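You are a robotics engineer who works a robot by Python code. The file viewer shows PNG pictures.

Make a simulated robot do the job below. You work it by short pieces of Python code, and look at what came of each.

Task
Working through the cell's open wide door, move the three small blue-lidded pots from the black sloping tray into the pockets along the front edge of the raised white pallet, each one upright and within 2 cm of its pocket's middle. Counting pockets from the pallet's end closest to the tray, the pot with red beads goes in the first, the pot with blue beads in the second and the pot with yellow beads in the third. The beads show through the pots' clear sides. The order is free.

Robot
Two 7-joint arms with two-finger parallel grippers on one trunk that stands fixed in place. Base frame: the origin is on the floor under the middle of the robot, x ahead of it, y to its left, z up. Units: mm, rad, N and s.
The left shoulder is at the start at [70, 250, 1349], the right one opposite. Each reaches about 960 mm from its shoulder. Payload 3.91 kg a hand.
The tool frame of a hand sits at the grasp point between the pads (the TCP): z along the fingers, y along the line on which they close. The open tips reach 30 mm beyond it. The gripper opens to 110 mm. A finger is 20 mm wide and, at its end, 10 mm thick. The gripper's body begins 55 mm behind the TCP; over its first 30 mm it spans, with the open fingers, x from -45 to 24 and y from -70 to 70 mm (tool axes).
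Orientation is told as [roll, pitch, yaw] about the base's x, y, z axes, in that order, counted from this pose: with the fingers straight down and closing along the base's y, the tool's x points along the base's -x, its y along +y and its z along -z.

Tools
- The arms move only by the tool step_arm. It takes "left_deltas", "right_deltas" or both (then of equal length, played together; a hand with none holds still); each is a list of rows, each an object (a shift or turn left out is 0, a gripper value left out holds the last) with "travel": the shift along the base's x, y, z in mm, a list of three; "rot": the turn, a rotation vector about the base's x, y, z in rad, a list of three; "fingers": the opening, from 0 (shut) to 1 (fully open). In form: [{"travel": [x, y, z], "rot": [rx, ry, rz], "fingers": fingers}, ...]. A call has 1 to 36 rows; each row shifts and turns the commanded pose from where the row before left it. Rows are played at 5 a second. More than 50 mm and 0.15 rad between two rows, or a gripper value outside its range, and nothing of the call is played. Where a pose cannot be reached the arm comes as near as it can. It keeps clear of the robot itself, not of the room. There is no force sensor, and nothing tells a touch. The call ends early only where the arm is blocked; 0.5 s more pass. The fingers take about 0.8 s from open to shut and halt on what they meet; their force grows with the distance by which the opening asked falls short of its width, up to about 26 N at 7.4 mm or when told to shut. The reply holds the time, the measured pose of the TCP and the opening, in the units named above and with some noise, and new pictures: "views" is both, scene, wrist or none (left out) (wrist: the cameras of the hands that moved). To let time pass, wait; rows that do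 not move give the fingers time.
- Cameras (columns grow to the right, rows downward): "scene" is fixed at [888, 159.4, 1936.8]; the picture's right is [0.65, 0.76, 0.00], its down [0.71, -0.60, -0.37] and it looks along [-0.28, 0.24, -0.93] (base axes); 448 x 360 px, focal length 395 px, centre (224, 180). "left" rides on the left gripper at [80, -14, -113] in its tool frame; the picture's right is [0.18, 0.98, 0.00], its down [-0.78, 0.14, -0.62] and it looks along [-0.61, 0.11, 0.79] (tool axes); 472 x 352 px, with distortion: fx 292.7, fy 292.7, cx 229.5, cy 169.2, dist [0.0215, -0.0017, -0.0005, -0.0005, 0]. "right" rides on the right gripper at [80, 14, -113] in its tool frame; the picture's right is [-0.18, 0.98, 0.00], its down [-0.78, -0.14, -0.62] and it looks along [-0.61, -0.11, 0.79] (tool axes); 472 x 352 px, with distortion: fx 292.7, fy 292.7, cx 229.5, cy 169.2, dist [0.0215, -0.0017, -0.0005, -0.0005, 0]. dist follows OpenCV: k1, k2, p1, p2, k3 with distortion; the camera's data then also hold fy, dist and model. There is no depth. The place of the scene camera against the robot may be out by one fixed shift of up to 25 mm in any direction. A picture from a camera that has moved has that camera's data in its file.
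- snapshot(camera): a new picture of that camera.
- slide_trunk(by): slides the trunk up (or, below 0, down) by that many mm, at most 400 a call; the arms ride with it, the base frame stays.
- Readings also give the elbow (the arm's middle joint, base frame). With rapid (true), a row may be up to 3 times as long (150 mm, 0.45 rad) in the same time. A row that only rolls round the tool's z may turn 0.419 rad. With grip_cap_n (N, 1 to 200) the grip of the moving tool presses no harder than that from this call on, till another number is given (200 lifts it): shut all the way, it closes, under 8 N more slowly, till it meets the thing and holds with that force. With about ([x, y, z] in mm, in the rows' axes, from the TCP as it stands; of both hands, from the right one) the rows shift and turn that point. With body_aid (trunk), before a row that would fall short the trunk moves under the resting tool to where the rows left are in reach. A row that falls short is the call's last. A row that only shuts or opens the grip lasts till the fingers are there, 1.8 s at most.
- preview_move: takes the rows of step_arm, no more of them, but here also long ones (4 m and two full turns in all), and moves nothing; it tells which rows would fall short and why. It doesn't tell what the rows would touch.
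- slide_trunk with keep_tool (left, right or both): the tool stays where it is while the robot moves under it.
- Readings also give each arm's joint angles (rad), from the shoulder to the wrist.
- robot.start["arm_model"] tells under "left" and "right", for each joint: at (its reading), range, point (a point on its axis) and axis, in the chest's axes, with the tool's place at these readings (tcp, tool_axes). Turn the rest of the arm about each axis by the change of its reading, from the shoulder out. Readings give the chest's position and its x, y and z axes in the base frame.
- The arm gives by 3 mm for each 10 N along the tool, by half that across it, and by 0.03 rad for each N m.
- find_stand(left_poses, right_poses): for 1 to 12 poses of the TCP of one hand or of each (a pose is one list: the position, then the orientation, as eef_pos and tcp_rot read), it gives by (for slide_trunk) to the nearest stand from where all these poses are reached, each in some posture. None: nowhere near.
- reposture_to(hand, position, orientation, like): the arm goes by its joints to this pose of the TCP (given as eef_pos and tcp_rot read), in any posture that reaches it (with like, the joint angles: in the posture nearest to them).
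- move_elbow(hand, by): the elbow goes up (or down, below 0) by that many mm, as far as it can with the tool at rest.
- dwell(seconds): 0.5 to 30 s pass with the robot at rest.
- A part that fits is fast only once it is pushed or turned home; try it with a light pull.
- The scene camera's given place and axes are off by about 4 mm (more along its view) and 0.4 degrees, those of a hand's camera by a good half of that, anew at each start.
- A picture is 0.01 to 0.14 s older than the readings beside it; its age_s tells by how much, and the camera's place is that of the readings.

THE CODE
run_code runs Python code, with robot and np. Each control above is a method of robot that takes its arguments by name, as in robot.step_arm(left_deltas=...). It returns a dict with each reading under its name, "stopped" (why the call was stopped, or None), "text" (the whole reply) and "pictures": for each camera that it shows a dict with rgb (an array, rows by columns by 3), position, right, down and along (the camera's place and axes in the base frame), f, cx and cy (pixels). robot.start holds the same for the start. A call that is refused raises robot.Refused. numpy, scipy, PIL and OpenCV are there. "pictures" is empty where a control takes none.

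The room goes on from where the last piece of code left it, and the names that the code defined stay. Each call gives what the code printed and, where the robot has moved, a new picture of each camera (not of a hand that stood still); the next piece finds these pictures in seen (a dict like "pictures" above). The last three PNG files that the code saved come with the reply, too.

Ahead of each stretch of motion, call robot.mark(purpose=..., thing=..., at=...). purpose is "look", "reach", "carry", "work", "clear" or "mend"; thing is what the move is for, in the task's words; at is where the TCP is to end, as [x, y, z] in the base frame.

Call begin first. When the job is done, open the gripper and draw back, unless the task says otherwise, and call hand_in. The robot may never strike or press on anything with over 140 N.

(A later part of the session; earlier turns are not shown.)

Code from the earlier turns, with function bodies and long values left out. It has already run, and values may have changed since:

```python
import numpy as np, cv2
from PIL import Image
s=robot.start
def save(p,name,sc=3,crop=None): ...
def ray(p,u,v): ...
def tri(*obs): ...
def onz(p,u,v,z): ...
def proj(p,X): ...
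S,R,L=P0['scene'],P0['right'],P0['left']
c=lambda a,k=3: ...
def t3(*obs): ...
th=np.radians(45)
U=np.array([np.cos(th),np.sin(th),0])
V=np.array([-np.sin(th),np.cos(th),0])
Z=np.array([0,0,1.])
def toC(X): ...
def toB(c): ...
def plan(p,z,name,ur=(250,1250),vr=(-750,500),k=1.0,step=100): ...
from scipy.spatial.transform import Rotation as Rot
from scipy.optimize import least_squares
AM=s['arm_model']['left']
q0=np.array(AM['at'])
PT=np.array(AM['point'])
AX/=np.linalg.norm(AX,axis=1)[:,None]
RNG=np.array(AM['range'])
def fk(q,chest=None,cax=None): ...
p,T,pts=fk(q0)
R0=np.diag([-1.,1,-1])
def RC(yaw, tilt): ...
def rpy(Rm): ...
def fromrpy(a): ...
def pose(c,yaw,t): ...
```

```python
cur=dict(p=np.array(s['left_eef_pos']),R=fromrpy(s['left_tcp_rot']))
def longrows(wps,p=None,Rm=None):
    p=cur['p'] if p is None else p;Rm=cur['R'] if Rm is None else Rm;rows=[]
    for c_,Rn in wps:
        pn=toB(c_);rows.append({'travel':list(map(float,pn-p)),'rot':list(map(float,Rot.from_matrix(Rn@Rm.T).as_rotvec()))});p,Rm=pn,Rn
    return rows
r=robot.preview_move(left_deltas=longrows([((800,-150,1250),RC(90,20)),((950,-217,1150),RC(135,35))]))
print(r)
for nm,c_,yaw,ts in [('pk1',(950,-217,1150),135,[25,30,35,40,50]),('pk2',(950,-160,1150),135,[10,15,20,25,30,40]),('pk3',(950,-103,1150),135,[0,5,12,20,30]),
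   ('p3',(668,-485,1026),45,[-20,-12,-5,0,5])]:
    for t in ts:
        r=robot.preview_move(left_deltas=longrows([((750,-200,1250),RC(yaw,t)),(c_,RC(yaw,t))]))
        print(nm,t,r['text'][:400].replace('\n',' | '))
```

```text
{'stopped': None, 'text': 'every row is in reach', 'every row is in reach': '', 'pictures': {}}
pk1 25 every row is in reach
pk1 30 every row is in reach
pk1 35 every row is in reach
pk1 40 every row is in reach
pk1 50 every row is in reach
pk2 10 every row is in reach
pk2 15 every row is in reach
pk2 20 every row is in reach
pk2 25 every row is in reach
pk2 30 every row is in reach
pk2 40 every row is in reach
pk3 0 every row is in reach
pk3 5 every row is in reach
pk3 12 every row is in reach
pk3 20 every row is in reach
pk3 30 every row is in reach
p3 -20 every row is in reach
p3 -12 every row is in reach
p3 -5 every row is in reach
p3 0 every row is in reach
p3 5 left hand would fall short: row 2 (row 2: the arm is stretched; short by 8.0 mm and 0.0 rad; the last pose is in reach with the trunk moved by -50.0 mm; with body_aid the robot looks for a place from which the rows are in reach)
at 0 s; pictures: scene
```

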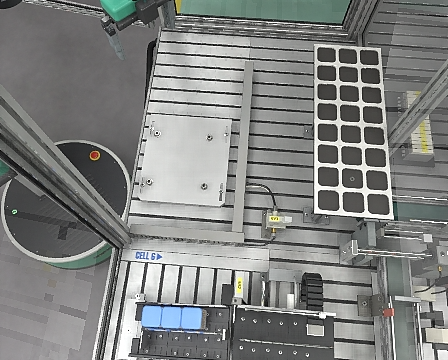

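```python
OFF=np.array(s['left_eef_pos'])-fk(q0)[0]
def ik(p,Rm,qs,chest,elb=None,w=0.01):
    def f(q):
        pp,T,pts=fk(q,chest+OFF)
        r=[pp-p,200*Rot.from_matrix(T@Rm.T).as_rotvec()]
        r.append(w*(pts[3]-elb) if elb is not None else 0.5*(q-qs))
        return np.concatenate(r)
    o=least_squares(f,np.clip(qs,RNG[:,0]+1e-3,RNG[:,1]-1e-3),bounds=(RNG[:,0],RNG[:,1]))
    return o.x,np.linalg.norm(o.fun[:6])
def clear(q,chest):
    _,_,pts=fk(q,np.array(chest)+OFF);a,b=pts[4],pts[5];a=a+(a-b)*0.45
    seg=np.array([toC(a+(b-a)*t) for t in np.linspace(0,1,60)])
    d=np.hypot(np.maximum(seg[:,0]-490,0),np.maximum(np.maximum(seg[:,1]+275,-330-seg[:,1]),0))
    return d.min().round(0),toC(pts[3]),toC(pts[5])
for dz in [0,-90,-140]:
    ch=np.array(s['chest position'])+[0,0,dz]
    for nm,c_,t in [('p3',(668,-485,1026),0),('p3',(668,-485,1026),-6),('p2',(623,-485,1016),10),('p1',(578,-486,1006),22)]:
        q,e=ik(toB(c_),RC(45,t),np.array([1.5,0.4,-1.4,0.6,-1.3,1.6,-1.7]),ch,toB((700,0,1250+dz/2)))
        print(dz,nm,t,q.round(2),round(e,1),clear(q,ch))
ims=[robot.snapshot(camera='right')['pictures']['right']['rgb'].astype(float) for _ in range(8)]
m=np.mean(ims,0);save(np.clip((m-40)*2.2,0,255).astype(np.uint8),'a.png',12,(250,125,345,210))
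```

```text
0 p3 0 [ 1.38  0.03 -1.5   0.41 -1.7   1.42 -1.98] 0.1 (np.float64(80.0), array([ 504.8, -157. , 1272.6]), array([ 667.9, -484.8, 1216. ]))
0 p3 -6 [ 1.38  0.08 -1.51  0.56 -1.81  1.4  -1.86] 0.1 (np.float64(87.0), array([ 518.7, -142. , 1269.5]), array([ 648. , -484.9, 1215. ]))
0 p2 10 [ 1.37  0.05 -1.53  0.48 -1.53  1.47 -1.95] 0.1 (np.float64(82.0), array([ 509.9, -150.2, 1266.1]), array([ 655.9, -484.9, 1203.1]))
0 p1 22 [ 1.35  0.04 -1.57  0.46 -1.31  1.51 -1.97] 0.1 (np.float64(76.0), array([ 504.2, -153.3, 1257.7]), array([ 649.1, -485.8, 1182.2]))
-90 p3 0 [ 1.49  0.1  -1.48  0.55 -1.68  1.55 -1.91] 0.1 (np.float64(98.0), array([ 526.7, -142.5, 1226.6]), array([ 667.9, -484.9, 1216. ]))
-90 p3 -6 [ 1.49  0.13 -1.49  0.67 -1.78  1.53 -1.82] 0.1 (np.float64(100.0), array([ 535.7, -132. , 1224.2]), array([ 648.1, -484.9, 1215. ]))
-90 p2 10 [ 1.48  0.12 -1.51  0.61 -1.5   1.58 -1.86] 0.1 (np.float64(99.0), array([ 531.6, -136.3, 1220.7]), array([ 655.9, -484.9, 1203.1]))
-90 p1 22 [ 1.46  0.12 -1.55  0.63 -1.28  1.6  -1.85] 0.1 (np.float64(97.0), array([ 530.7, -136.2, 1213. ]), array([ 649.1, -485.9, 1182.2]))
-140 p3 0 [ 1.56  0.1  -1.47  0.56 -1.66  1.61 -1.9 ] 0.1 (np.float64(100.0), array([ 528.8, -141.8, 1202.4]), array([ 667.9, -484.9, 1216. ]))
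-140 p3 -6 [ 1.55  0.14 -1.47  0.67 -1.76  1.59 -1.82] 0.1 (np.float64(101.0), array([ 537.6, -131.6, 1200.1]), array([ 648.1, -484.9, 1215. ]))
-140 p2 10 [ 1.54  0.13 -1.49  0.63 -1.48  1.64 -1.84] 0.1 (np.float64(102.0), array([ 534.8, -134.8, 1196.5]), array([ 655.9, -484.9, 1203.1]))
-140 p1 22 [ 1.53  0.13 -1.53  0.66 -1.25  1.65 -1.82] 0.1 (np.float64(100.0), array([ 535.8, -133.2, 1188.7]), array([ 649.1, -485.9, 1182.2]))
at 0 s; pictures: a.png
```

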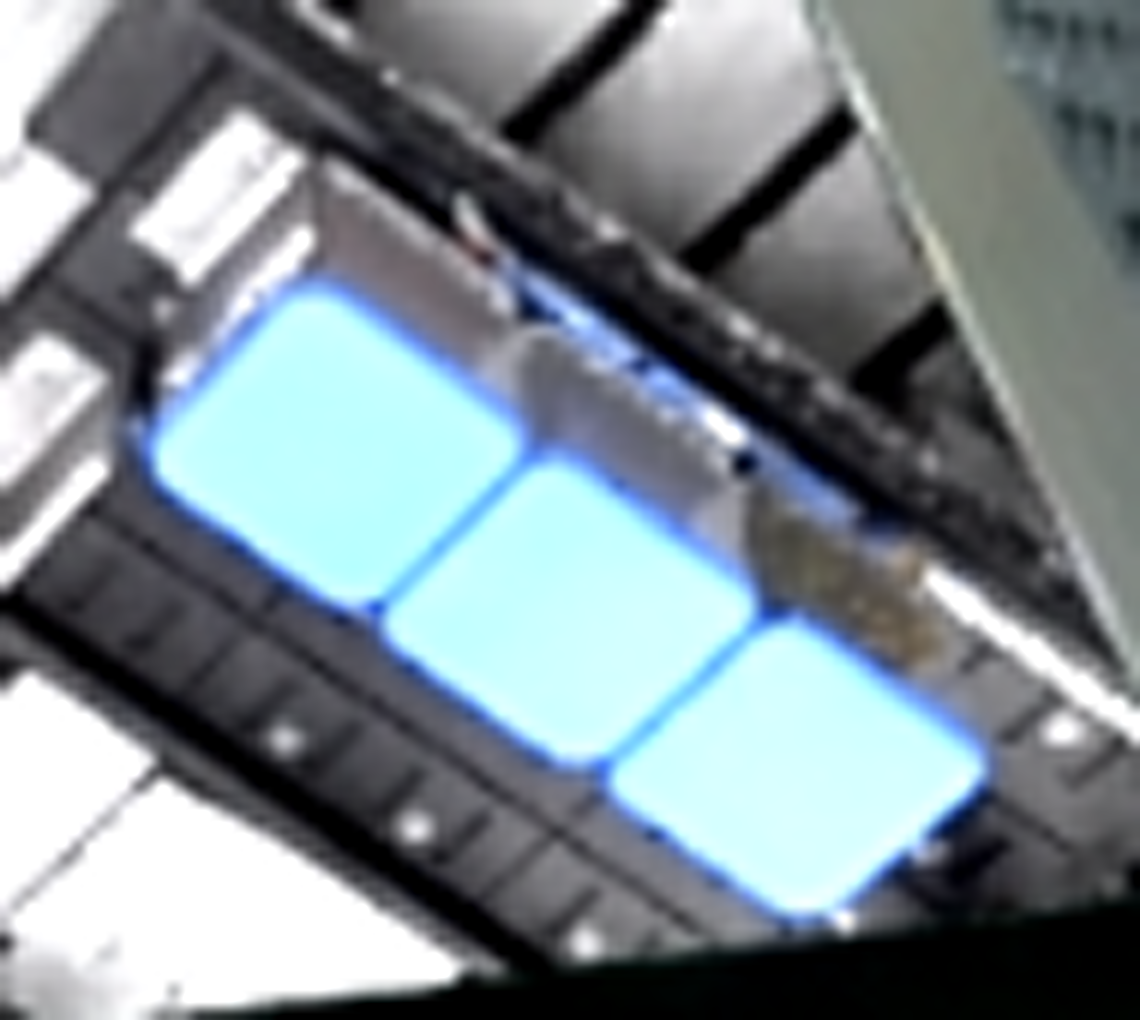

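```python
from scipy.interpolate import CubicSpline,PchipInterpolator
CAMP=np.array([80,-14,-113.]);
Tl=fromrpy(s['left_tcp_rot'])
CAMR=Tl.T@np.array([L['right'],L['down'],L['along']]).T
def vcam(c_,Rm):
    A=Rm@CAMR;d=dict(L);d.update(position=toB(c_)+Rm@CAMP,right=A[:,0],down=A[:,1],along=A[:,2]);return d
pots=np.array([toB(x) for x in [(578,-487,1006),(623,-485.4,1016),(668,-484.5,1026)]])
for c_,yw,t in [((660,-300,1150),15,0),((660,-340,1130),20,0),((660,-360,1130),25,0),((660,-380,1120),25,0),((660,-340,1130),0,0),((668,-485,1100),45,0)]:
    vc=vcam(c_,RC(yw,t));print(c_,yw,toC(vc['position']),proj(vc,pots).round(0).tolist(),proj(vc,pots-[0,0,35]+22*V).round(0).tolist())
st=dict(s)
def upd(r):
    global st
    st=r;cur['p']=np.array(r['left_eef_pos']);cur['R']=fromrpy(r['left_tcp_rot'])
def yt(Rm):
    e=Rot.from_matrix(Rm@R0.T).as_euler('xyz',degrees=True);return e[2],e[1],e[0]
def show(r=None):
    r=r or st
    print('t',r['clock'],'stopped',r['stopped'],'tcp',toC(r['left_eef_pos']),'yaw,tilt,roll',np.round(yt(fromrpy(r['left_tcp_rot'])),1),'grip',r['left_grip_width'])
    print('q',r['left_joint angles'],'elbow',toC(r['left_elbow']),'chest',r['chest position'],'post clear',clear(np.array(r['left_joint angles']),r['chest position'])[0])
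def path(wps,vmax=40,wmax=0.13,acc=14,fing=None,vend=None):
    # wps: (u,v,z,yaw,tilt); smooth monotone curve from the present pose; speeds per row
    y0,t0,r0=yt(cur['R'])
    K=np.array([[cur['p']@U,cur['p']@V,cur['p'][2],y0,t0,r0]]+[list(w)+[0]*(6-len(w)) for w in wps],float)
    d=np.sqrt((np.diff(K[:,:3],axis=0)**2).sum(1)+(np.radians(np.diff(K[:,3:],axis=0))**2).sum(1)*150**2)
    tt=np.r_[0,np.cumsum(np.maximum(d,1e-3))];f=PchipInterpolator(tt,K)
    ss=np.linspace(0,tt[-1],1500);Q=f(ss)
    dl=np.maximum(np.linalg.norm(np.diff(Q[:,:3],axis=0),axis=1),np.linalg.norm(np.radians(np.diff(Q[:,3:],axis=0)),axis=1)*vmax/wmax)+1e-9
    l=np.r_[0,np.cumsum(dl)];mid=(l[1:]+l[:-1])/2
    sp=np.minimum(vmax,np.minimum(np.sqrt(2*acc*mid),np.sqrt(2*(vend or acc)*(l[-1]-mid))))
    T=np.r_[0,np.cumsum(dl/sp)];n=max(1,int(np.ceil(T[-1])))
    Qs=f(np.interp(np.linspace(0,T[-1],n+1),T,ss))[1:]
    rows=[];p,Rm=cur['p'],cur['R']
    for i,k in enumerate(Qs):
        pn=toB(k[:3]);Rn=Rot.from_euler('xyz',[k[5],k[4],k[3]],degrees=True).as_matrix()@R0
        row={'travel':list(map(float,pn-p)),'rot':list(map(float,Rot.from_matrix(Rn@Rm.T).as_rotvec()))}
        if fing is not None and i==0: row['fingers']=float(fing)
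        rows.append(row);p,Rm=pn,Rn
    return rows,Qs
def go(rows,**k):
    pv=robot.preview_move(left_deltas=rows)
    if 'every row' not in pv['text']: print('NOT RUN',pv['text']);return None
    r=robot.step_arm(left_deltas=rows,**k);upd(r);show(r);return r
```

```text
(660, -300, 1150) 15 [ 583.7 -272.1 1263. ] [[-22.0, 40.0], [16.0, 94.0], [47.0, 141.0]] [[23.0, 21.0], [55.0, 72.0], [82.0, 116.0]]
(660, -340, 1130) 20 [ 581.6 -318.9 1243. ] [[-4.0, 6.0], [34.0, 72.0], [64.0, 128.0]] [[48.0, -10.0], [78.0, 51.0], [102.0, 104.0]]
(660, -360, 1130) 25 [ 580.  -345.8 1243. ] [[20.0, -23.0], [52.0, 50.0], [78.0, 111.0]] [[73.0, -34.0], [97.0, 33.0], [117.0, 89.0]]
(660, -380, 1120) 25 [ 580.  -365.8 1233. ] [[40.0, -28.0], [72.0, 50.0], [97.0, 113.0]] [[93.0, -38.0], [116.0, 32.0], [135.0, 90.0]]
(660, -340, 1130) 0 [ 593.5 -293.3 1243. ] [[26.0, 86.0], [69.0, 130.0], [106.0, 169.0]] [[62.0, 57.0], [99.0, 100.0], [133.0, 138.0]]
(668, -485, 1100) 45 [ 588. -499. 1213.] [[254.0, -82.0], [240.0, 16.0], [229.0, 93.0]] [[284.0, -71.0], [269.0, 12.0], [256.0, 79.0]]
at 0 s; pictures: none, as the robot has not moved
```

```python
robot.mark(purpose='reach',thing='pot with yellow beads',at=list(map(float,toB((668,-485,1028)))))
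r=robot.slide_trunk(by=-90);upd(r);show(r)
rows,Qs=path([(630,-150,1185,3,0),(662,-345,1130,10,0)],fing=0.64)
print(len(rows))
r=go(rows,views='both')
A1=r['pictures']
save(A1['left'],'a.png',3);save(A1['scene'],'b.png',3)
```

```text
t 1.7 stopped None tcp [ 548.4   21.6 1236.1] yaw,tilt,roll [ 0.   0.1 -0.3] grip 110.0
q [1.47, 1.431, -0.911, 2.231, -1.215, 2.011, -2.265] elbow [ 560.4  353.6 1265.3] chest [4.1, 0.0, 1257.8] post clear 302.0
13
t 4.8 stopped None tcp [ 662.3 -344.5 1127.6] yaw,tilt,roll [10.  -0.1  0.2] grip 69.8
q [1.566, 0.565, -1.391, 1.288, -1.63, 1.738, -2.25] elbow [ 611.5   21.8 1261.6] chest [5.7, 1.0, 1258.0] post clear 166.0
at 5 s; pictures: scene, right, left, a.png, b.png
```

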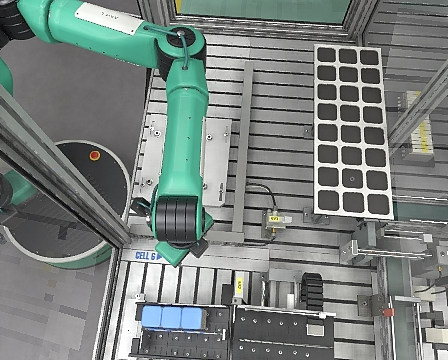

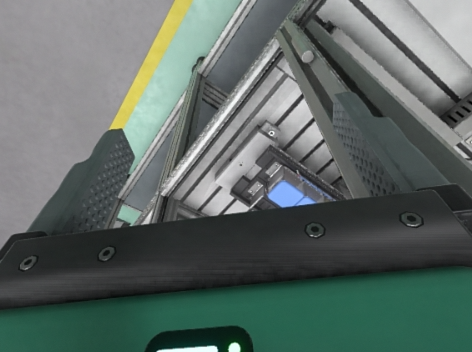

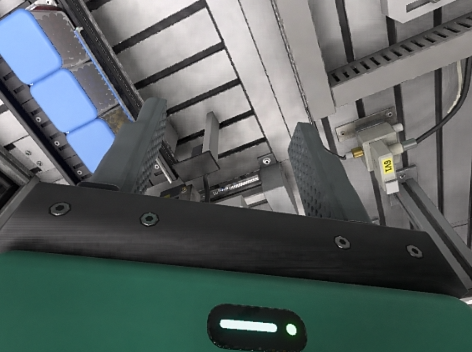

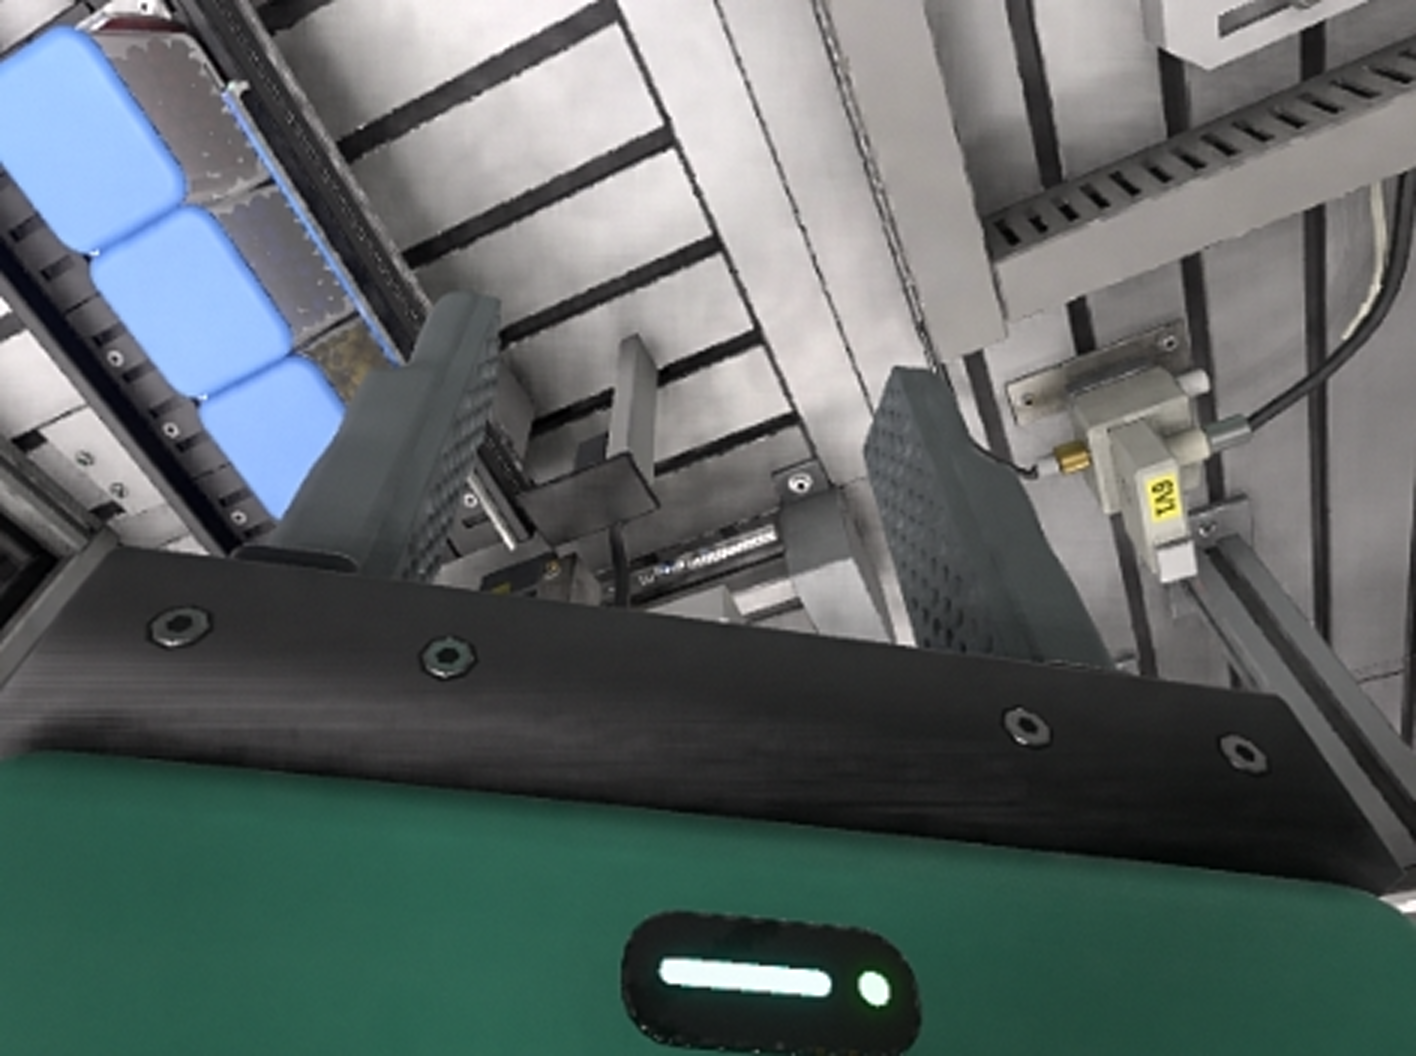

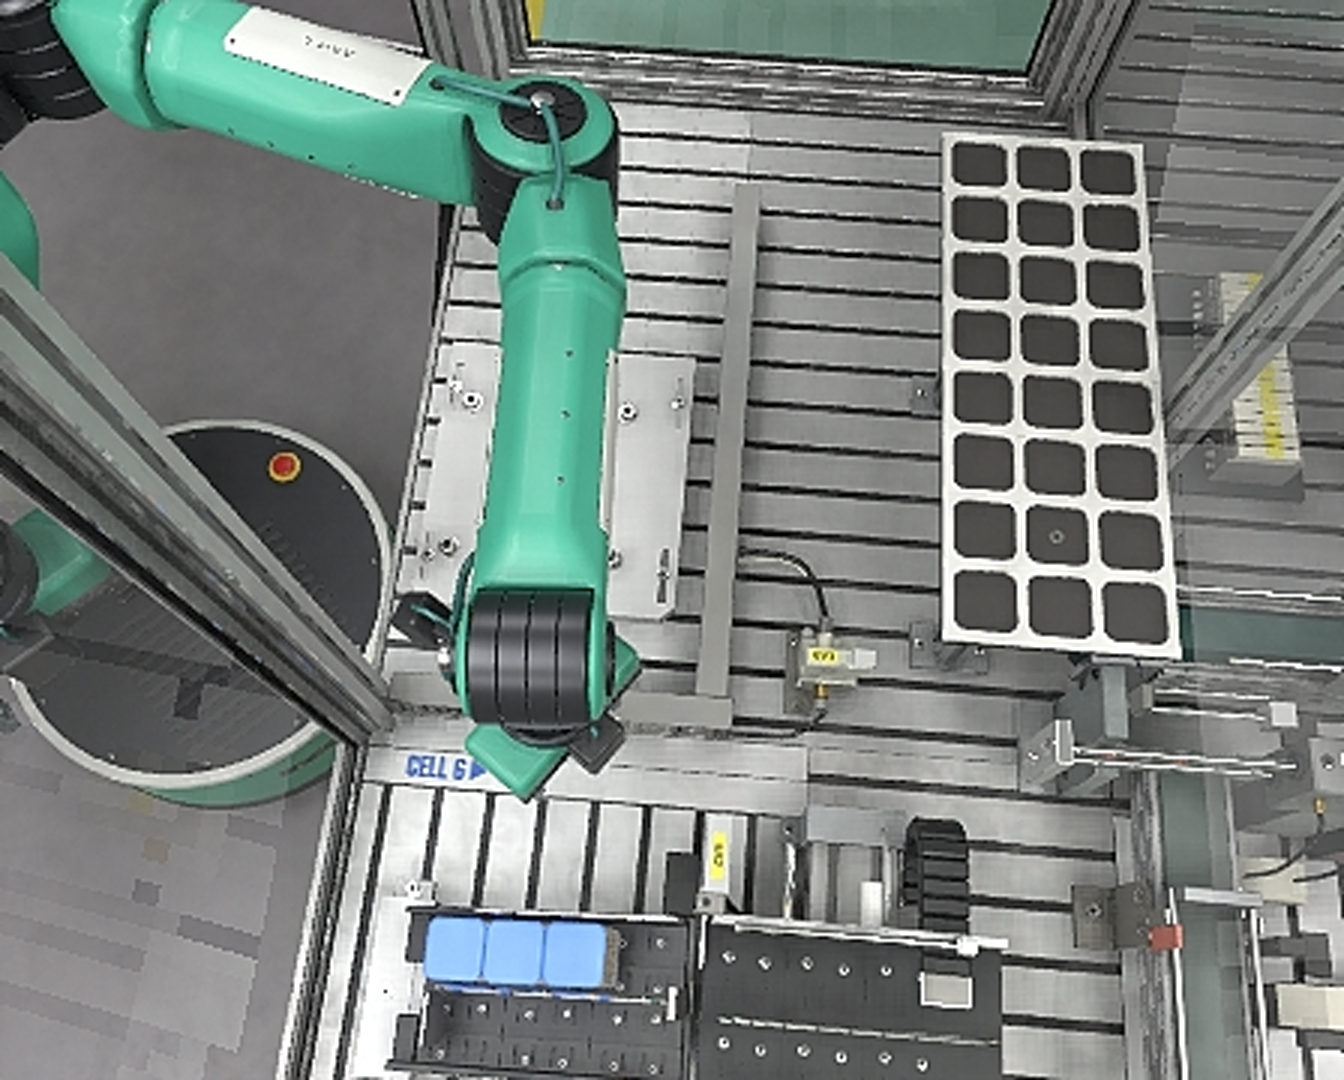

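```python
def avg(cam,n=6):
    ps=[robot.snapshot(camera=cam)['pictures'][cam] for _ in range(n)]
    p=dict(ps[-1]);p['rgb']=np.mean([x['rgb'].astype(float) for x in ps],0).round().astype(np.uint8)
    for k in ['position','right','down','along']: p[k]=np.mean([x[k] for x in ps],0)
    return p
L1=avg('left');R1=avg('right');S1=avg('scene')
save(L1,'a.png',7,(0,0,170,190))
hsv=cv2.cvtColor(L1['rgb'],cv2.COLOR_RGB2HSV).astype(float);hsv[...,1]*=3;hsv[...,2]*=1.5
save(cv2.cvtColor(np.clip(hsv,0,255).astype(np.uint8),cv2.COLOR_HSV2RGB),'b.png',5,(0,0,170,190))
for nm,(x,y) in dict(p1=(57,38),p2=(92,88),p3=(114,120),table=(200,30)).items(): print(nm,L1['rgb'][y-4:y+5,x-4:x+5].reshape(-1,3).mean(0).round(0))
save(S1,'c.png',10,(130,290,240,345))
```

```text
p1 [123. 116. 119.]
p2 [113. 111. 122.]
p3 [105.  98.  87.]
table [231. 226. 227.]
at 5 s; pictures: a.png, b.png, c.png
```

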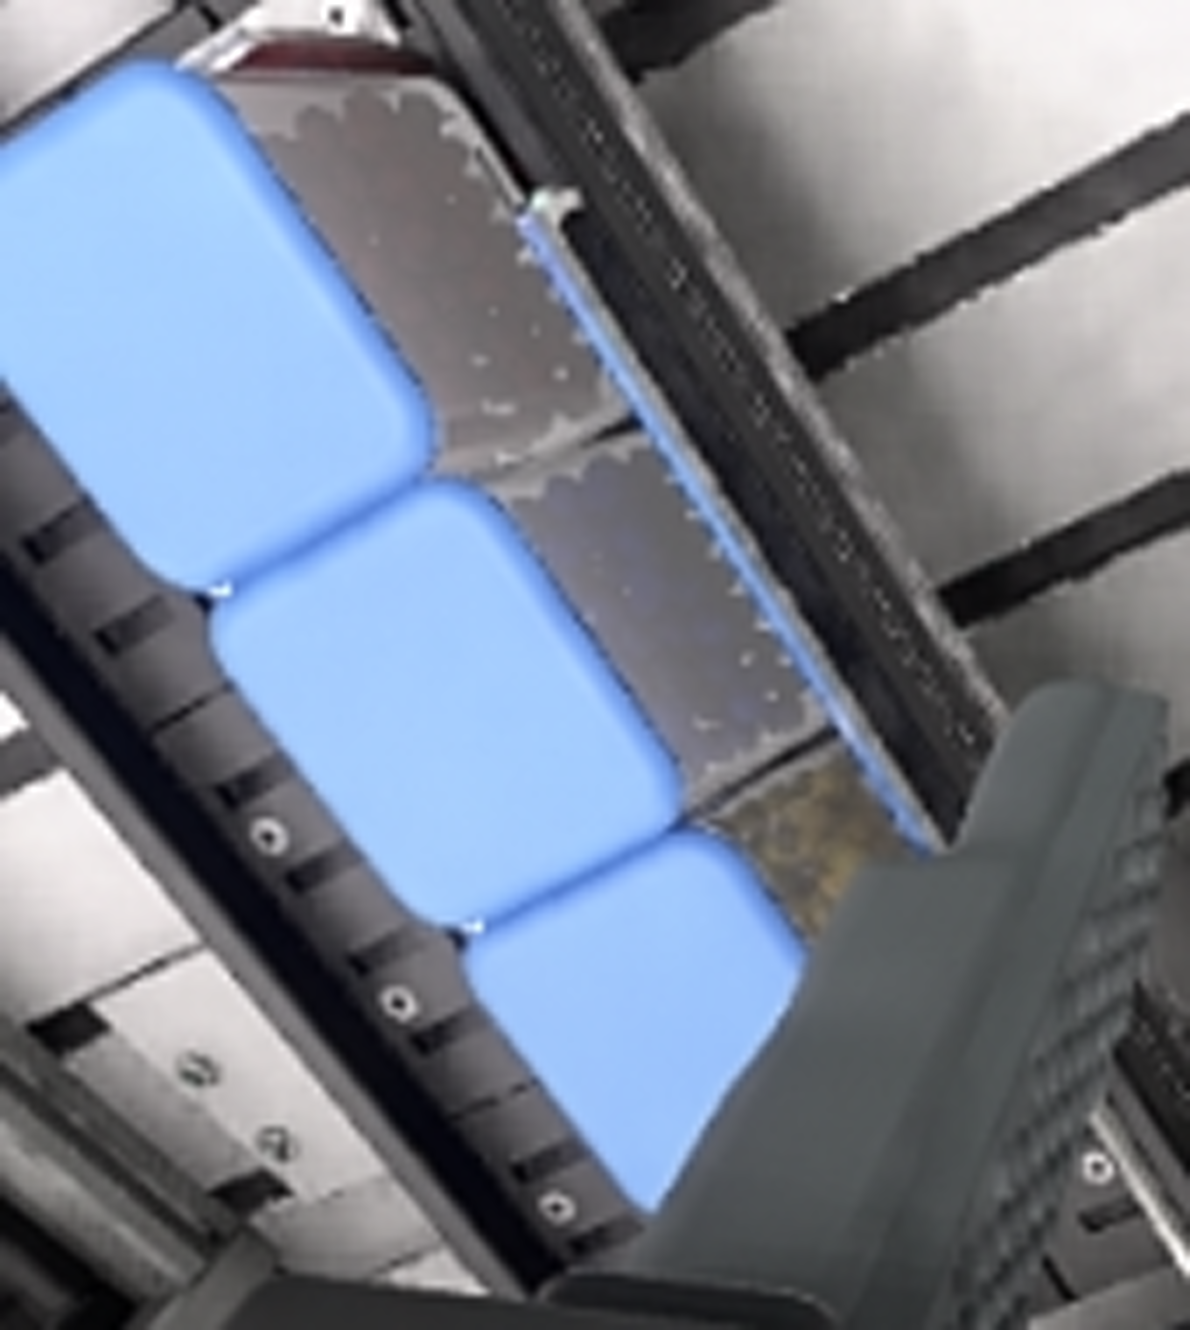

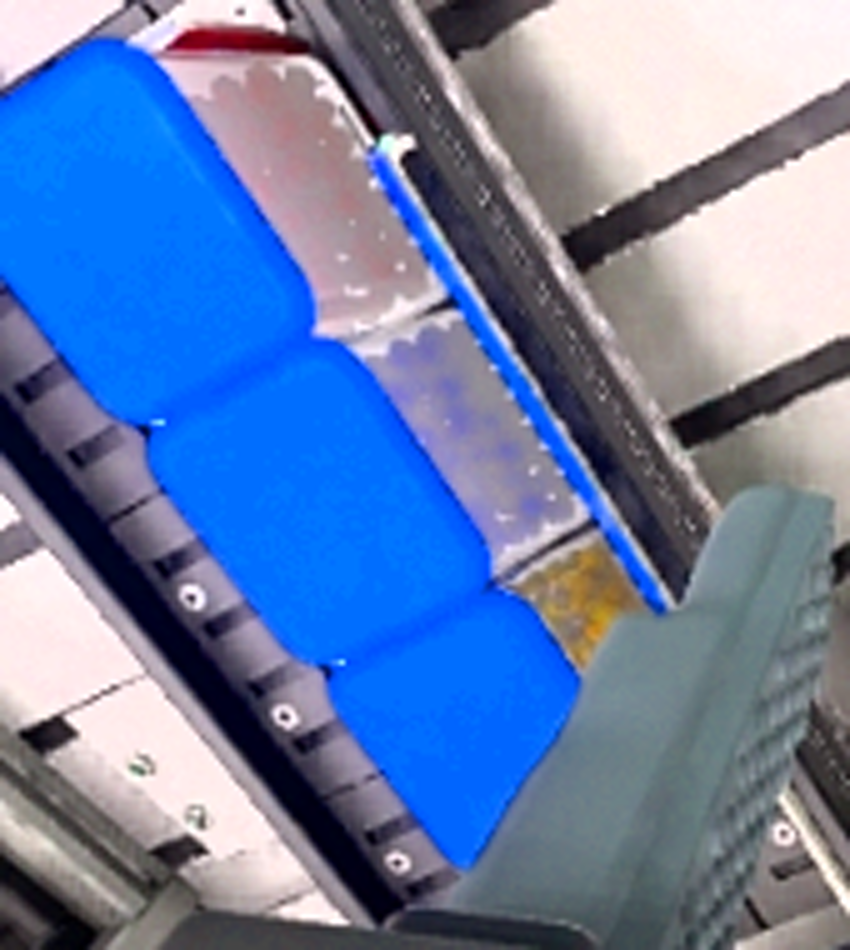

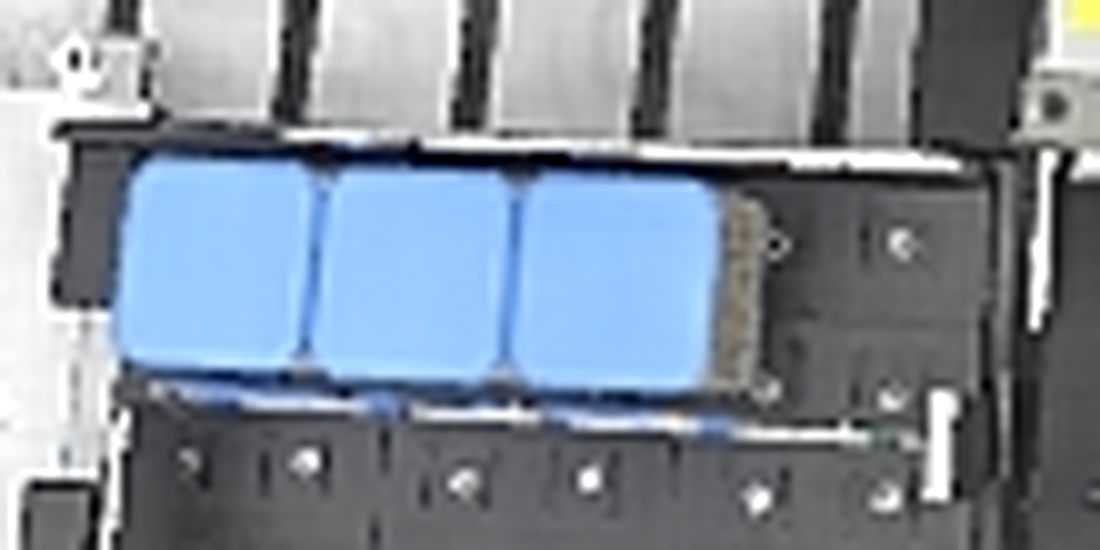

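```python
def z(p,x,y,k,x0=0,y0=0): return (p,x0+(x+.5)/k-.5,y0+(y+.5)/k-.5)
def T_(nm,*o):
    X,e=tri(*o);print(nm,toC(X),e);return X
l=lambda x,y:z(L1,x,y,7);sc=lambda x,y:z(S1,x,y,10,130,290);rr=lambda x,y:z(R,x,y,12,250,125)
T_('n12+',l(418,478),sc(320,188),rr(522,458));T_('n12-',l(212,597),sc(303,352),rr(380,610))
T_('n23+',l(672,826),sc(516,194),rr(755,620));T_('n23-',l(468,935),sc(503,362),rr(607,768))
T_('scrA',l(268,835),sc(463,482),rr(284,737));T_('scrB',l(398,1002),sc(589,478),rr(413,825));T_('scrC',l(556,1207),sc(758,497),rr(583,940))
T_('scrD',l(1097,1167),sc(902,243),rr(1062,728))
T_('railend',l(540,205),rr(490,255))
T_('railend2',l(575,200),rr(462,205))
# rays cut with planes v=const
def onv(o,v):
    a,d=ray(*o);return toC(a+d*(v-a@V)/(d@V))
for nm,o in dict(rail1=l(550,225),rail2=l(935,850),wall1=l(680,180),wall2=l(990,720),bot=l(450,95),lidlow=l(330,255),lidtop=l(295,270)).items():
    print(nm,[onv(o,v).tolist() for v in (-466,-462,-458,-454,-450)])
for nm,o in dict(rail1=rr(530,280),rail2=rr(1130,710)).items():
    print('R',nm,[onv(o,v).tolist() for v in (-466,-462,-458,-454,-450)])
print(toC(onz(*sc(850,160),990)),toC(onz(*sc(850,432),990)))
T_('sensor plate',z(L1,630,455,3),z(S1,668,854,3))
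T_('6V1',z(L1,1160,498,3),z(S1,823,656,3))
T_('foot screw',z(L1,797,483,3),z(S1,790,830,3))
T_('valve screw',z(L1,1168,343,3),z(S1,795,637,3))
```

```text
n12+ [ 602.1 -468.3 1009. ] [4.9, 5.6, 0.9]
n12- [ 603.4 -502.7 1008.1] [5.5, 6.0, 2.2]
n23+ [ 646.3 -466.1 1019. ] [4.7, 5.2, 1.2]
n23- [ 648.1 -501.1 1018.4] [5.4, 5.7, 2.2]
scrA [ 631.6 -536.8  986.7] [5.4, 8.0, 11.9]
scrB [ 658.6 -534.6  993.8] [4.2, 9.4, 12.7]
scrC [ 695.9 -535.2  999.5] [2.4, 9.5, 11.7]
scrD [ 730.4 -468.   987.2] [4.0, 4.2, 1.2]
railend [ 591.  -453.   977.4] [2.9, 2.9]
railend2 [ 592.3 -457.2  958.4] [1.7, 1.7]
rail1 [[593.1, -466.0, 947.3], [593.0, -462.0, 954.9], [592.9, -458.0, 962.5], [592.7, -454.0, 970.1], [592.6, -450.0, 977.8]]
rail2 [[683.7, -466.0, 965.2], [681.2, -462.0, 972.4], [678.7, -458.0, 979.5], [676.3, -454.0, 986.7], [673.8, -450.0, 993.8]]
wall1 [[596.8, -466.0, 905.7], [596.6, -462.0, 914.4], [596.4, -458.0, 923.1], [596.2, -454.0, 931.8], [596.0, -450.0, 940.5]]
wall2 [[681.7, -466.0, 924.5], [679.3, -462.0, 932.7], [676.8, -458.0, 940.9], [674.4, -454.0, 949.1], [672.0, -450.0, 957.3]]
bot [[576.3, -466.0, 948.4], [576.6, -462.0, 956.0], [576.9, -458.0, 963.6], [577.2, -454.0, 971.2], [577.6, -450.0, 978.8]]
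lidlow [[584.9, -466.0, 993.6], [584.9, -462.0, 1000.0], [585.0, -458.0, 1006.4], [585.1, -454.0, 1012.9], [585.2, -450.0, 1019.3]]
lidtop [[584.6, -466.0, 1001.0], [584.7, -462.0, 1007.2], [584.8, -458.0, 1013.4], [584.9, -454.0, 1019.6], [585.0, -450.0, 1025.9]]
R rail1 [[615.6, -466.0, 952.4], [609.7, -462.0, 962.4], [603.7, -458.0, 972.4], [597.8, -454.0, 982.4], [591.8, -450.0, 992.4]]
R rail2 [[752.8, -466.0, 971.4], [744.0, -462.0, 981.0], [735.2, -458.0, 990.6], [726.5, -454.0, 1000.2], [717.7, -450.0, 1009.8]]
[ 714.2 -454.1  990. ] [ 719.2 -512.   990. ]
sensor plate [ 730.8 -402.8  995.9] [4.3, 4.3]
6V1 [ 844.1 -234.2  979.4] [0.6, 0.6]
foot screw [ 829.1 -367.5  912.3] [1.4, 1.4]
valve screw [ 825.6 -201.1  914.4] [2.2, 2.2]
at 5 s; pictures: none, as the robot has not moved
```

```python
rows,Qs=path([(665,-440,1113,36,0),(668,-484,1085,45,0)])
r=go(rows,views='none')
L2=avg('left');S2=avg('scene')
save(L2,'a.png',3);save(S2,'b.png',3)
```

```text
t 7.6 stopped None tcp [ 667.7 -483.2 1086. ] yaw,tilt,roll [45.   0.1  0.1] grip 69.8
q [1.559, 0.122, -1.426, 0.597, -1.698, 1.635, -1.888] elbow [ 526.7 -132.7 1256.5] chest [6.1, 0.1, 1258.5] post clear 103.0
at 8 s; pictures: scene, left, a.png, b.png
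```

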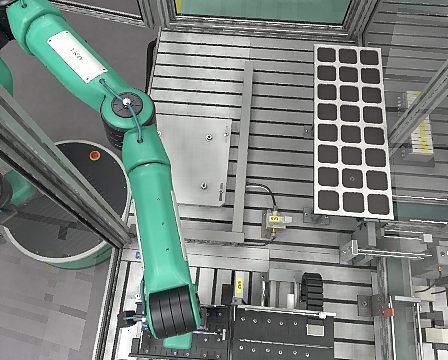

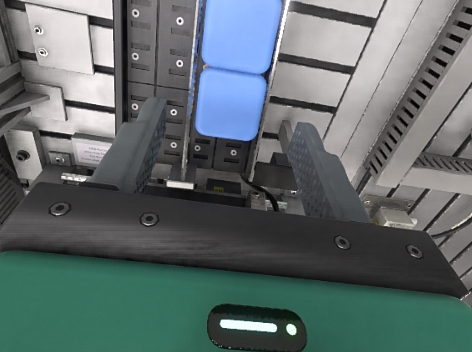

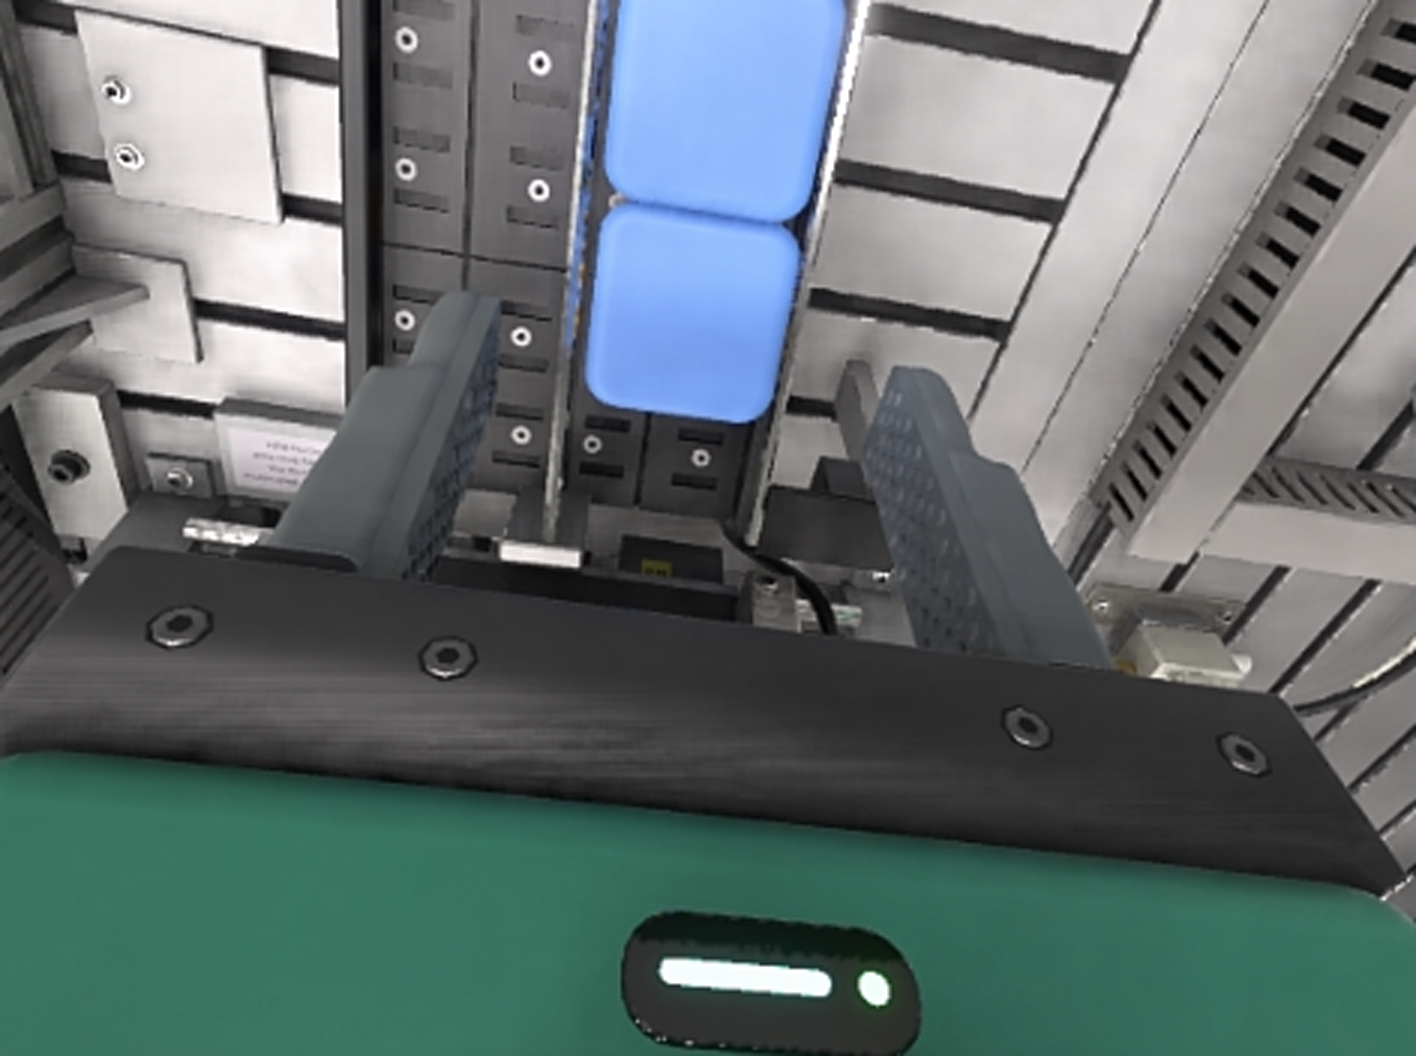

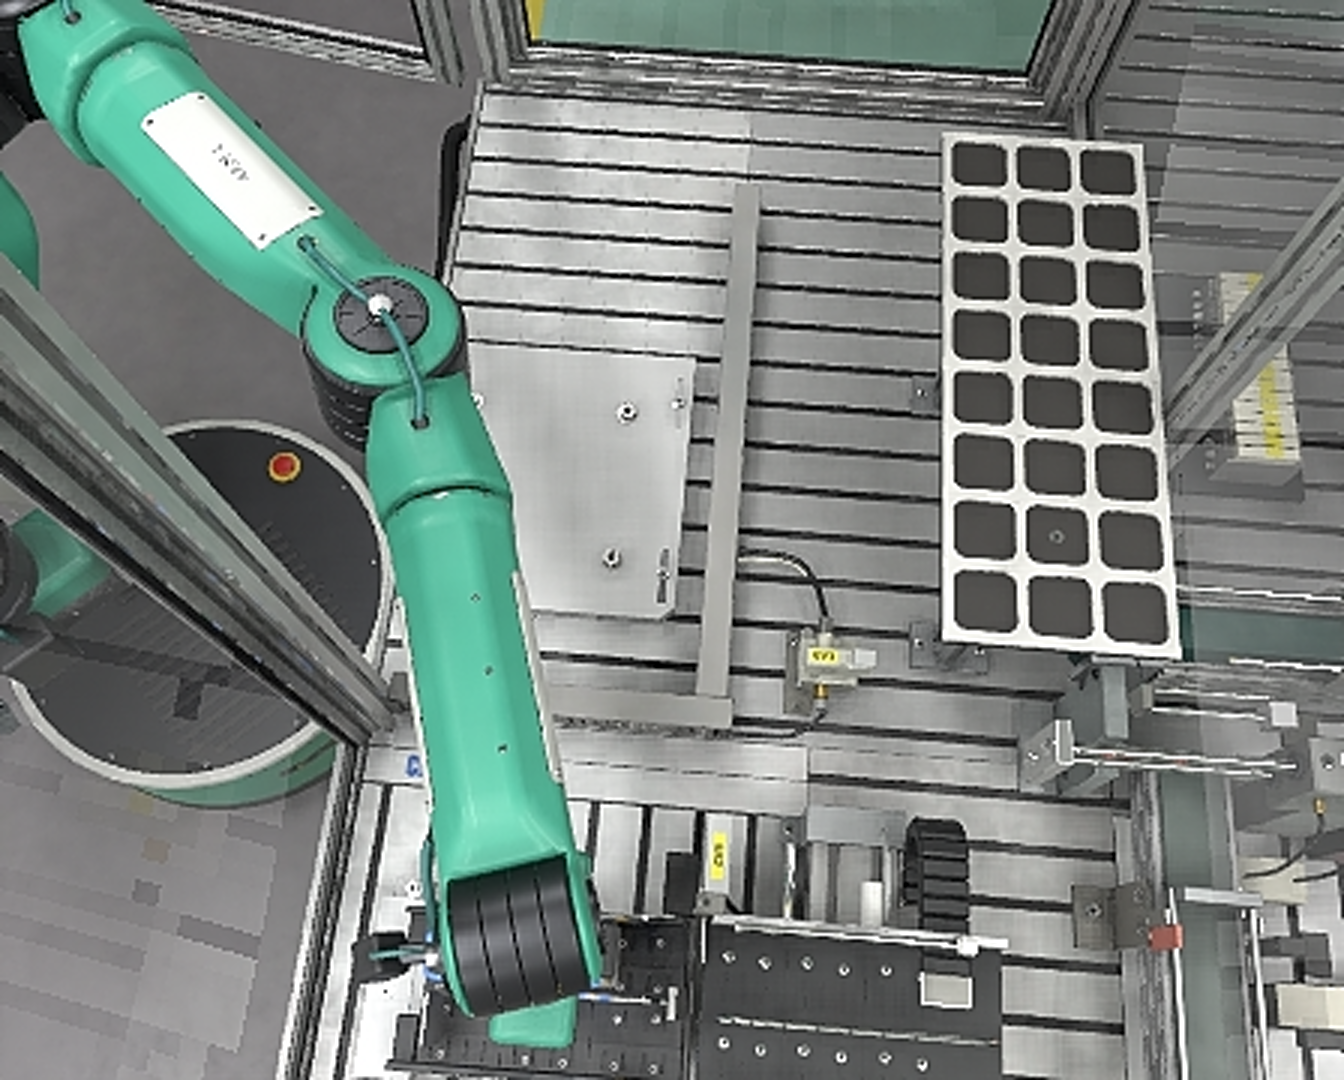

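```python
VW={'S':(S1,'s'),'R':(R,'r'),'L':(L,'l'),'L1':(L1,'l'),'L2':(L2,'l')}
def o(n,x,y,k=3,x0=0,y0=0): return (n,x0+(x+.5)/k-.5,y0+(y+.5)/k-.5)
s10=lambda x,y:o('S',x,y,10,130,290);s8=lambda x,y:o('S',x,y,8,110,260);l7=lambda x,y:o('L1',x,y,7);r12=lambda x,y:o('R',x,y,12,250,125)
OBS={
'n1':[o('L2',521,435),s10(887,497)],'n2':[o('L2',521,336),s10(758,497)],'n3':[o('L2',539,190),s10(589,478)],'n4':[o('L2',540,62),s10(463,482)],
'f1':[o('L2',404,320),s8(757,763),l7(556,1207),r12(583,940)],'f2':[o('L2',406,169),s8(620,755),l7(398,1002),r12(413,825)],'f3':[o('L2',406,39),s8(520,745),l7(268,835),r12(284,737)],
'd1':[o('L2',700,457),s10(902,243),l7(1097,1167),r12(1062,728)],'d2':[o('L2',592,444),s10(890,400)],
'pl1':[o('L2',115,90),l7(197,1070),o('R',303,908,8,220,90)],'pl2':[o('L2',127,157),l7(277,1143)],
'v1':[o('L2',1101,606),o('L1',1028,400)],'v2':[o('L2',1229,612),o('L1',1168,343)],
'foot':[o('L2',881,577),o('L1',797,483),o('S',790,830)],
'tray':[o('S',415,888),o('R',797,325),o('L',121,412)],
'b1':[o('S',448,546),o('L',413,141)],'b2':[o('S',612,559),o('L',583,341),o('R',1372,22)],'b3':[o('S',628,412),o('L',780,211)],
'duct':[o('S',760,186),o('L',1312,117)],'gold':[o('S',822,692),o('R',1378,376),o('L1',1072,458)],'6V1':[o('L1',1160,498),o('S',823,656)],
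'leg':[o('L1',1208,527),o('S',132,972,5,280,20),o('L',745,614)],
}
def adj(p,e,e2=None):
    A=np.array([p['right'],p['down'],p['along']]).T;u_,_,vt=np.linalg.svd(A);A=u_@vt
    if e2 is not None: e=e+e2
    d=dict(p);d['position']=np.array(p['position'])+A@e[:3];A=A@Rot.from_rotvec(e[3:]).as_matrix()
    d['right'],d['down'],d['along']=A.T;return d
def BA():
    global CE,VE,PTS
    names=list(OBS);vs=list(VW)
    X0=np.array([tri(*[(VW[n][0],u,v) for n,u,v in OBS[k]])[0] for k in names])
    sg=np.r_[[12]*3,[.007]*3,[2.3]*3,[.004]*3,[2.3]*3,[.004]*3,np.tile([.6]*3+[.0015]*3,len(vs))]
    def un(x):
        e=x[:len(sg)]*sg;ce=dict(s=e[:6],r=e[6:12],l=e[12:18]);ve={n:e[18+6*i:24+6*i] for i,n in enumerate(vs)}
        return ce,ve,x[len(sg):].reshape(-1,3)
    def f(x):
        ce,ve,X=un(x);cams={n:adj(VW[n][0],ce[VW[n][1]],ve[n]) for n in vs}
        res=[x[:len(sg)]]
        for k,Xi in zip(names,X):
            for n,u,v in OBS[k]: res.append((proj(cams[n],Xi)[0]-[u,v])/0.4)
        return np.concatenate(res)
    ol=least_squares(f,np.r_[np.zeros(len(sg)),X0.ravel()],loss='soft_l1',f_scale=2)
    CE,VE,X=un(ol.x);PTS=dict(zip(names,X));res=ol.fun[len(sg):].reshape(-1,2)*.4;i=0
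    for k in names:
        n=len(OBS[k]);print(k,toC(PTS[k]),np.linalg.norm(res[i:i+n],axis=1).round(1));i+=n
    for k,e in {**CE,**VE}.items(): print(k,e[:3].round(1),np.degrees(e[3:]).round(2))
BA()
cam=lambda n:adj(VW[n][0],CE[VW[n][1]],VE[n])
```

```text
n1 [ 736.5 -523.5  980.5] [0.  0.1]
n2 [ 707.4 -526.2  974. ] [0.1 0.2]
n3 [ 668.4 -525.   966.3] [0. 0.]
n4 [ 639.4 -527.7  959.8] [0.1 0.3]
f1 [ 708.3 -558.5  974. ] [0.1 0.2 0.1 0.2]
f2 [ 669.5 -559.3  965.7] [0.1 0.2 0.  0. ]
f3 [ 640.4 -560.1  959.5] [0.1 0.1 0.1 0.1]
d1 [ 735.5 -469.4  979.7] [0.1 0.2 0.1 0.2]
d2 [ 735.4 -502.5  981.2] [0.1 0.2]
pl1 [ 684.3 -662.7  902.6] [0.1 0.2 0.6]
pl2 [ 704.8 -663.4  902.4] [0.1 0.1]
v1 [ 838.3 -256.8  901.7] [0.3 0.3]
v2 [ 831.4 -197.8  904.4] [1.  0.8]
foot [ 835.3 -366.5  906.1] [0.3 0.4 0.3]
tray [ 527.  -440.8  913.7] [0.3 0.4 0.5]
b1 [ 510.8 -139.5  922. ] [0.2 0.1]
b2 [ 661.2 -138.8  921.1] [0.2 0.2 0.2]
b3 [661.1  10.4 922.9] [0.1 0.1]
duct [771.9 268.3 943.1] [0. 0.]
gold [ 856.1 -249.6  928.2] [0.1 0.1 0.1]
6V1 [ 851.2 -230.8  972.9] [0.  0.1]
leg [ 943.6 -192.1  908.2] [0.  0.  0.1]
s [9.7 0.8 2.9] [ 0.03 -0.19 -0.21]
r [ 0.3 -1.8  1.2] [ 0.04  0.01 -0.05]
l [-1.2 -0.3 -3.5] [-0.09  0.15  0.04]
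S [0. 0. 0.] [ 0.   -0.01 -0.01]
R [ 0.  -0.1  0.1] [ 0.01  0.   -0.01]
L [0.1 0.2 0.1] [-0.03  0.05 -0.05]
L1 [ 0.  -0.3 -0.2] [ 0.03  0.03 -0.01]
L2 [-0.2  0.1 -0.1] [-0.   -0.06  0.07]
at 8 s; pictures: none, as the robot has not moved
```

```python
sl=np.radians(12.3);ty=np.radians(1.3)
TU=np.cos(ty)*U+np.sin(ty)*V;TV=-np.sin(ty)*U+np.cos(ty)*V
TA=np.cos(sl)*TU+np.sin(sl)*Z;TN=np.cross(TA,TV);F0=PTS['f2']
def bluemask(p,k=4):
    im=cv2.resize(p['rgb'],None,fx=k,fy=k,interpolation=cv2.INTER_LINEAR).astype(float)
    return im[...,2]-im[...,0]
def lidpts(w,r,t,n=8,bev=1.5):
    out=[]
    for (ww,h) in [(w/2-bev,0),(w/2,-bev),(w/2,-t)]:
        for i,(a,b) in enumerate([(1,1),(-1,1),(-1,-1),(1,-1)]):
            an=np.linspace(0,np.pi/2,n)+i*np.pi/2;rr_=r-(w/2-ww)
            out+=[[a*(w/2-r)+rr_*np.cos(x),b*(w/2-r)+rr_*np.sin(x),h] for x in an]
    return np.array(out)
def edgepts(p,roi,thr=45,k=4):
    b=bluemask(p,k);m=(b>thr).astype(np.uint8);mm=np.zeros_like(m);x0,y0,x1,y1=[int(a*k) for a in roi];mm[y0:y1,x0:x1]=m[y0:y1,x0:x1]
    mm=cv2.morphologyEx(mm,cv2.MORPH_OPEN,cv2.getStructuringElement(cv2.MORPH_ELLIPSE,(6*k+1,6*k+1)))
    cs=cv2.findContours(mm,cv2.RETR_EXTERNAL,cv2.CHAIN_APPROX_NONE)[0]
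    P=np.concatenate([c_[:,0] for c_ in cs if len(c_)>100])[::6];P=(P+.5)/k-.5
    return P[(P[:,0]>roi[0]+2)&(P[:,1]>roi[1]+2)&(P[:,0]<roi[2]-2)&(P[:,1]<roi[3]-2)]
def sd(hull,P): return np.array([-cv2.pointPolygonTest(hull,(float(a),float(b)),True) for a,b in P])
def hull(p,X): return cv2.convexHull(proj(p,X).astype(np.float32))
E={'L2':edgepts(L2,(185,0,300,150)),'L1':edgepts(L1,(0,0,130,180)),'S':edgepts(S1,(130,295,215,335)),'R':edgepts(R,(255,140,340,205))}
E['L1']=E['L1'][~((E['L1'][:,0]>91)&(E['L1'][:,1]>134))]
BM=np.array([TA,TV,TN])
def lids(x): return [F0+TA*x[i]+TV*x[3+i]+TN*x[6] for i in range(3)]
def f(x):
    M=lidpts(x[7],x[8],x[9])@BM;res=[]
    for n,P in E.items():
        p=cam(n);res.append(np.min([sd(hull(p,c_+M),P) for c_ in lids(x)],0))
    return np.concatenate(res+[[(x[1]-x[0]-x[7]),(x[2]-x[1]-x[7]),0.3*(x[9]-6)]])
x0=np.array([-78,-32,14,75,75,75,52,46,8,6.])
ol=least_squares(f,x0,loss='soft_l1',f_scale=.5,diff_step=2e-3);x=ol.x;print(x.round(1),np.abs(ol.fun).mean());LID=lids(x);XL=x
print([toC(a) for a in LID])
def overlay(p,Xs,name,k=5,crop=(0,0,472,352)):
    im=cv2.resize(np.ascontiguousarray(p['rgb'][crop[1]:crop[3],crop[0]:crop[2]]),None,fx=k,fy=k,interpolation=cv2.INTER_CUBIC)
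    for X in Xs:
        h=(hull(p,X)[:,0]-crop[:2]+.5)*k-.5;cv2.polylines(im,[h.round().astype(np.int32)],True,(255,0,0),1)
    Image.fromarray(im).save(name)
M=lidpts(*x[7:10])
overlay(cam('L2'),[a+M@BM for a in LID],'a.png',5,(130,0,330,200));overlay(cam('L1'),[a+M@BM for a in LID],'b.png',5,(0,0,170,190))
# finger tip corners seen in the hand camera, in tool axes
Rt=cur['R']
for nm,px in dict(a=(499,298),b=(895,367),c=(864,452)).items():
    for p in (L2,cam('L2')):
        a,d=ray(*z(p,*px,3));a=Rt.T@(a-cur['p']);d=Rt.T@d;yy=-34.9 if nm=='a' else 34.9
        print(nm,(a+d*(30-a[2])/d[2]).round(1),(a+d*(yy-a[1])/d[1]).round(1))
```

```text
[-77.1 -30.1  16.7  74.   74.5  75.1  50.5  45.2   6.7   2.5] 0.34329727382591085
[array([ 581.7, -487.3,  998.5]), array([ 627.7, -485.8, 1008.6]), array([ 673.4, -484.1, 1018.5])]
a [ 10.4 -36.1  30. ] [ 14.4 -34.9  21.9]
a [ 10.9 -37.9  30. ] [ 21.2 -34.9   9.1]
b [ 9.9 35.1 30. ] [10.1 34.9 29.5]
b [10.3 34.7 30. ] [10.  34.9 30.5]
c [-9.  35.2 30. ] [-8.6 34.9 29.3]
c [-9.  34.8 30. ] [-9.2 34.9 30.3]
at 8 s; pictures: a.png, b.png
```

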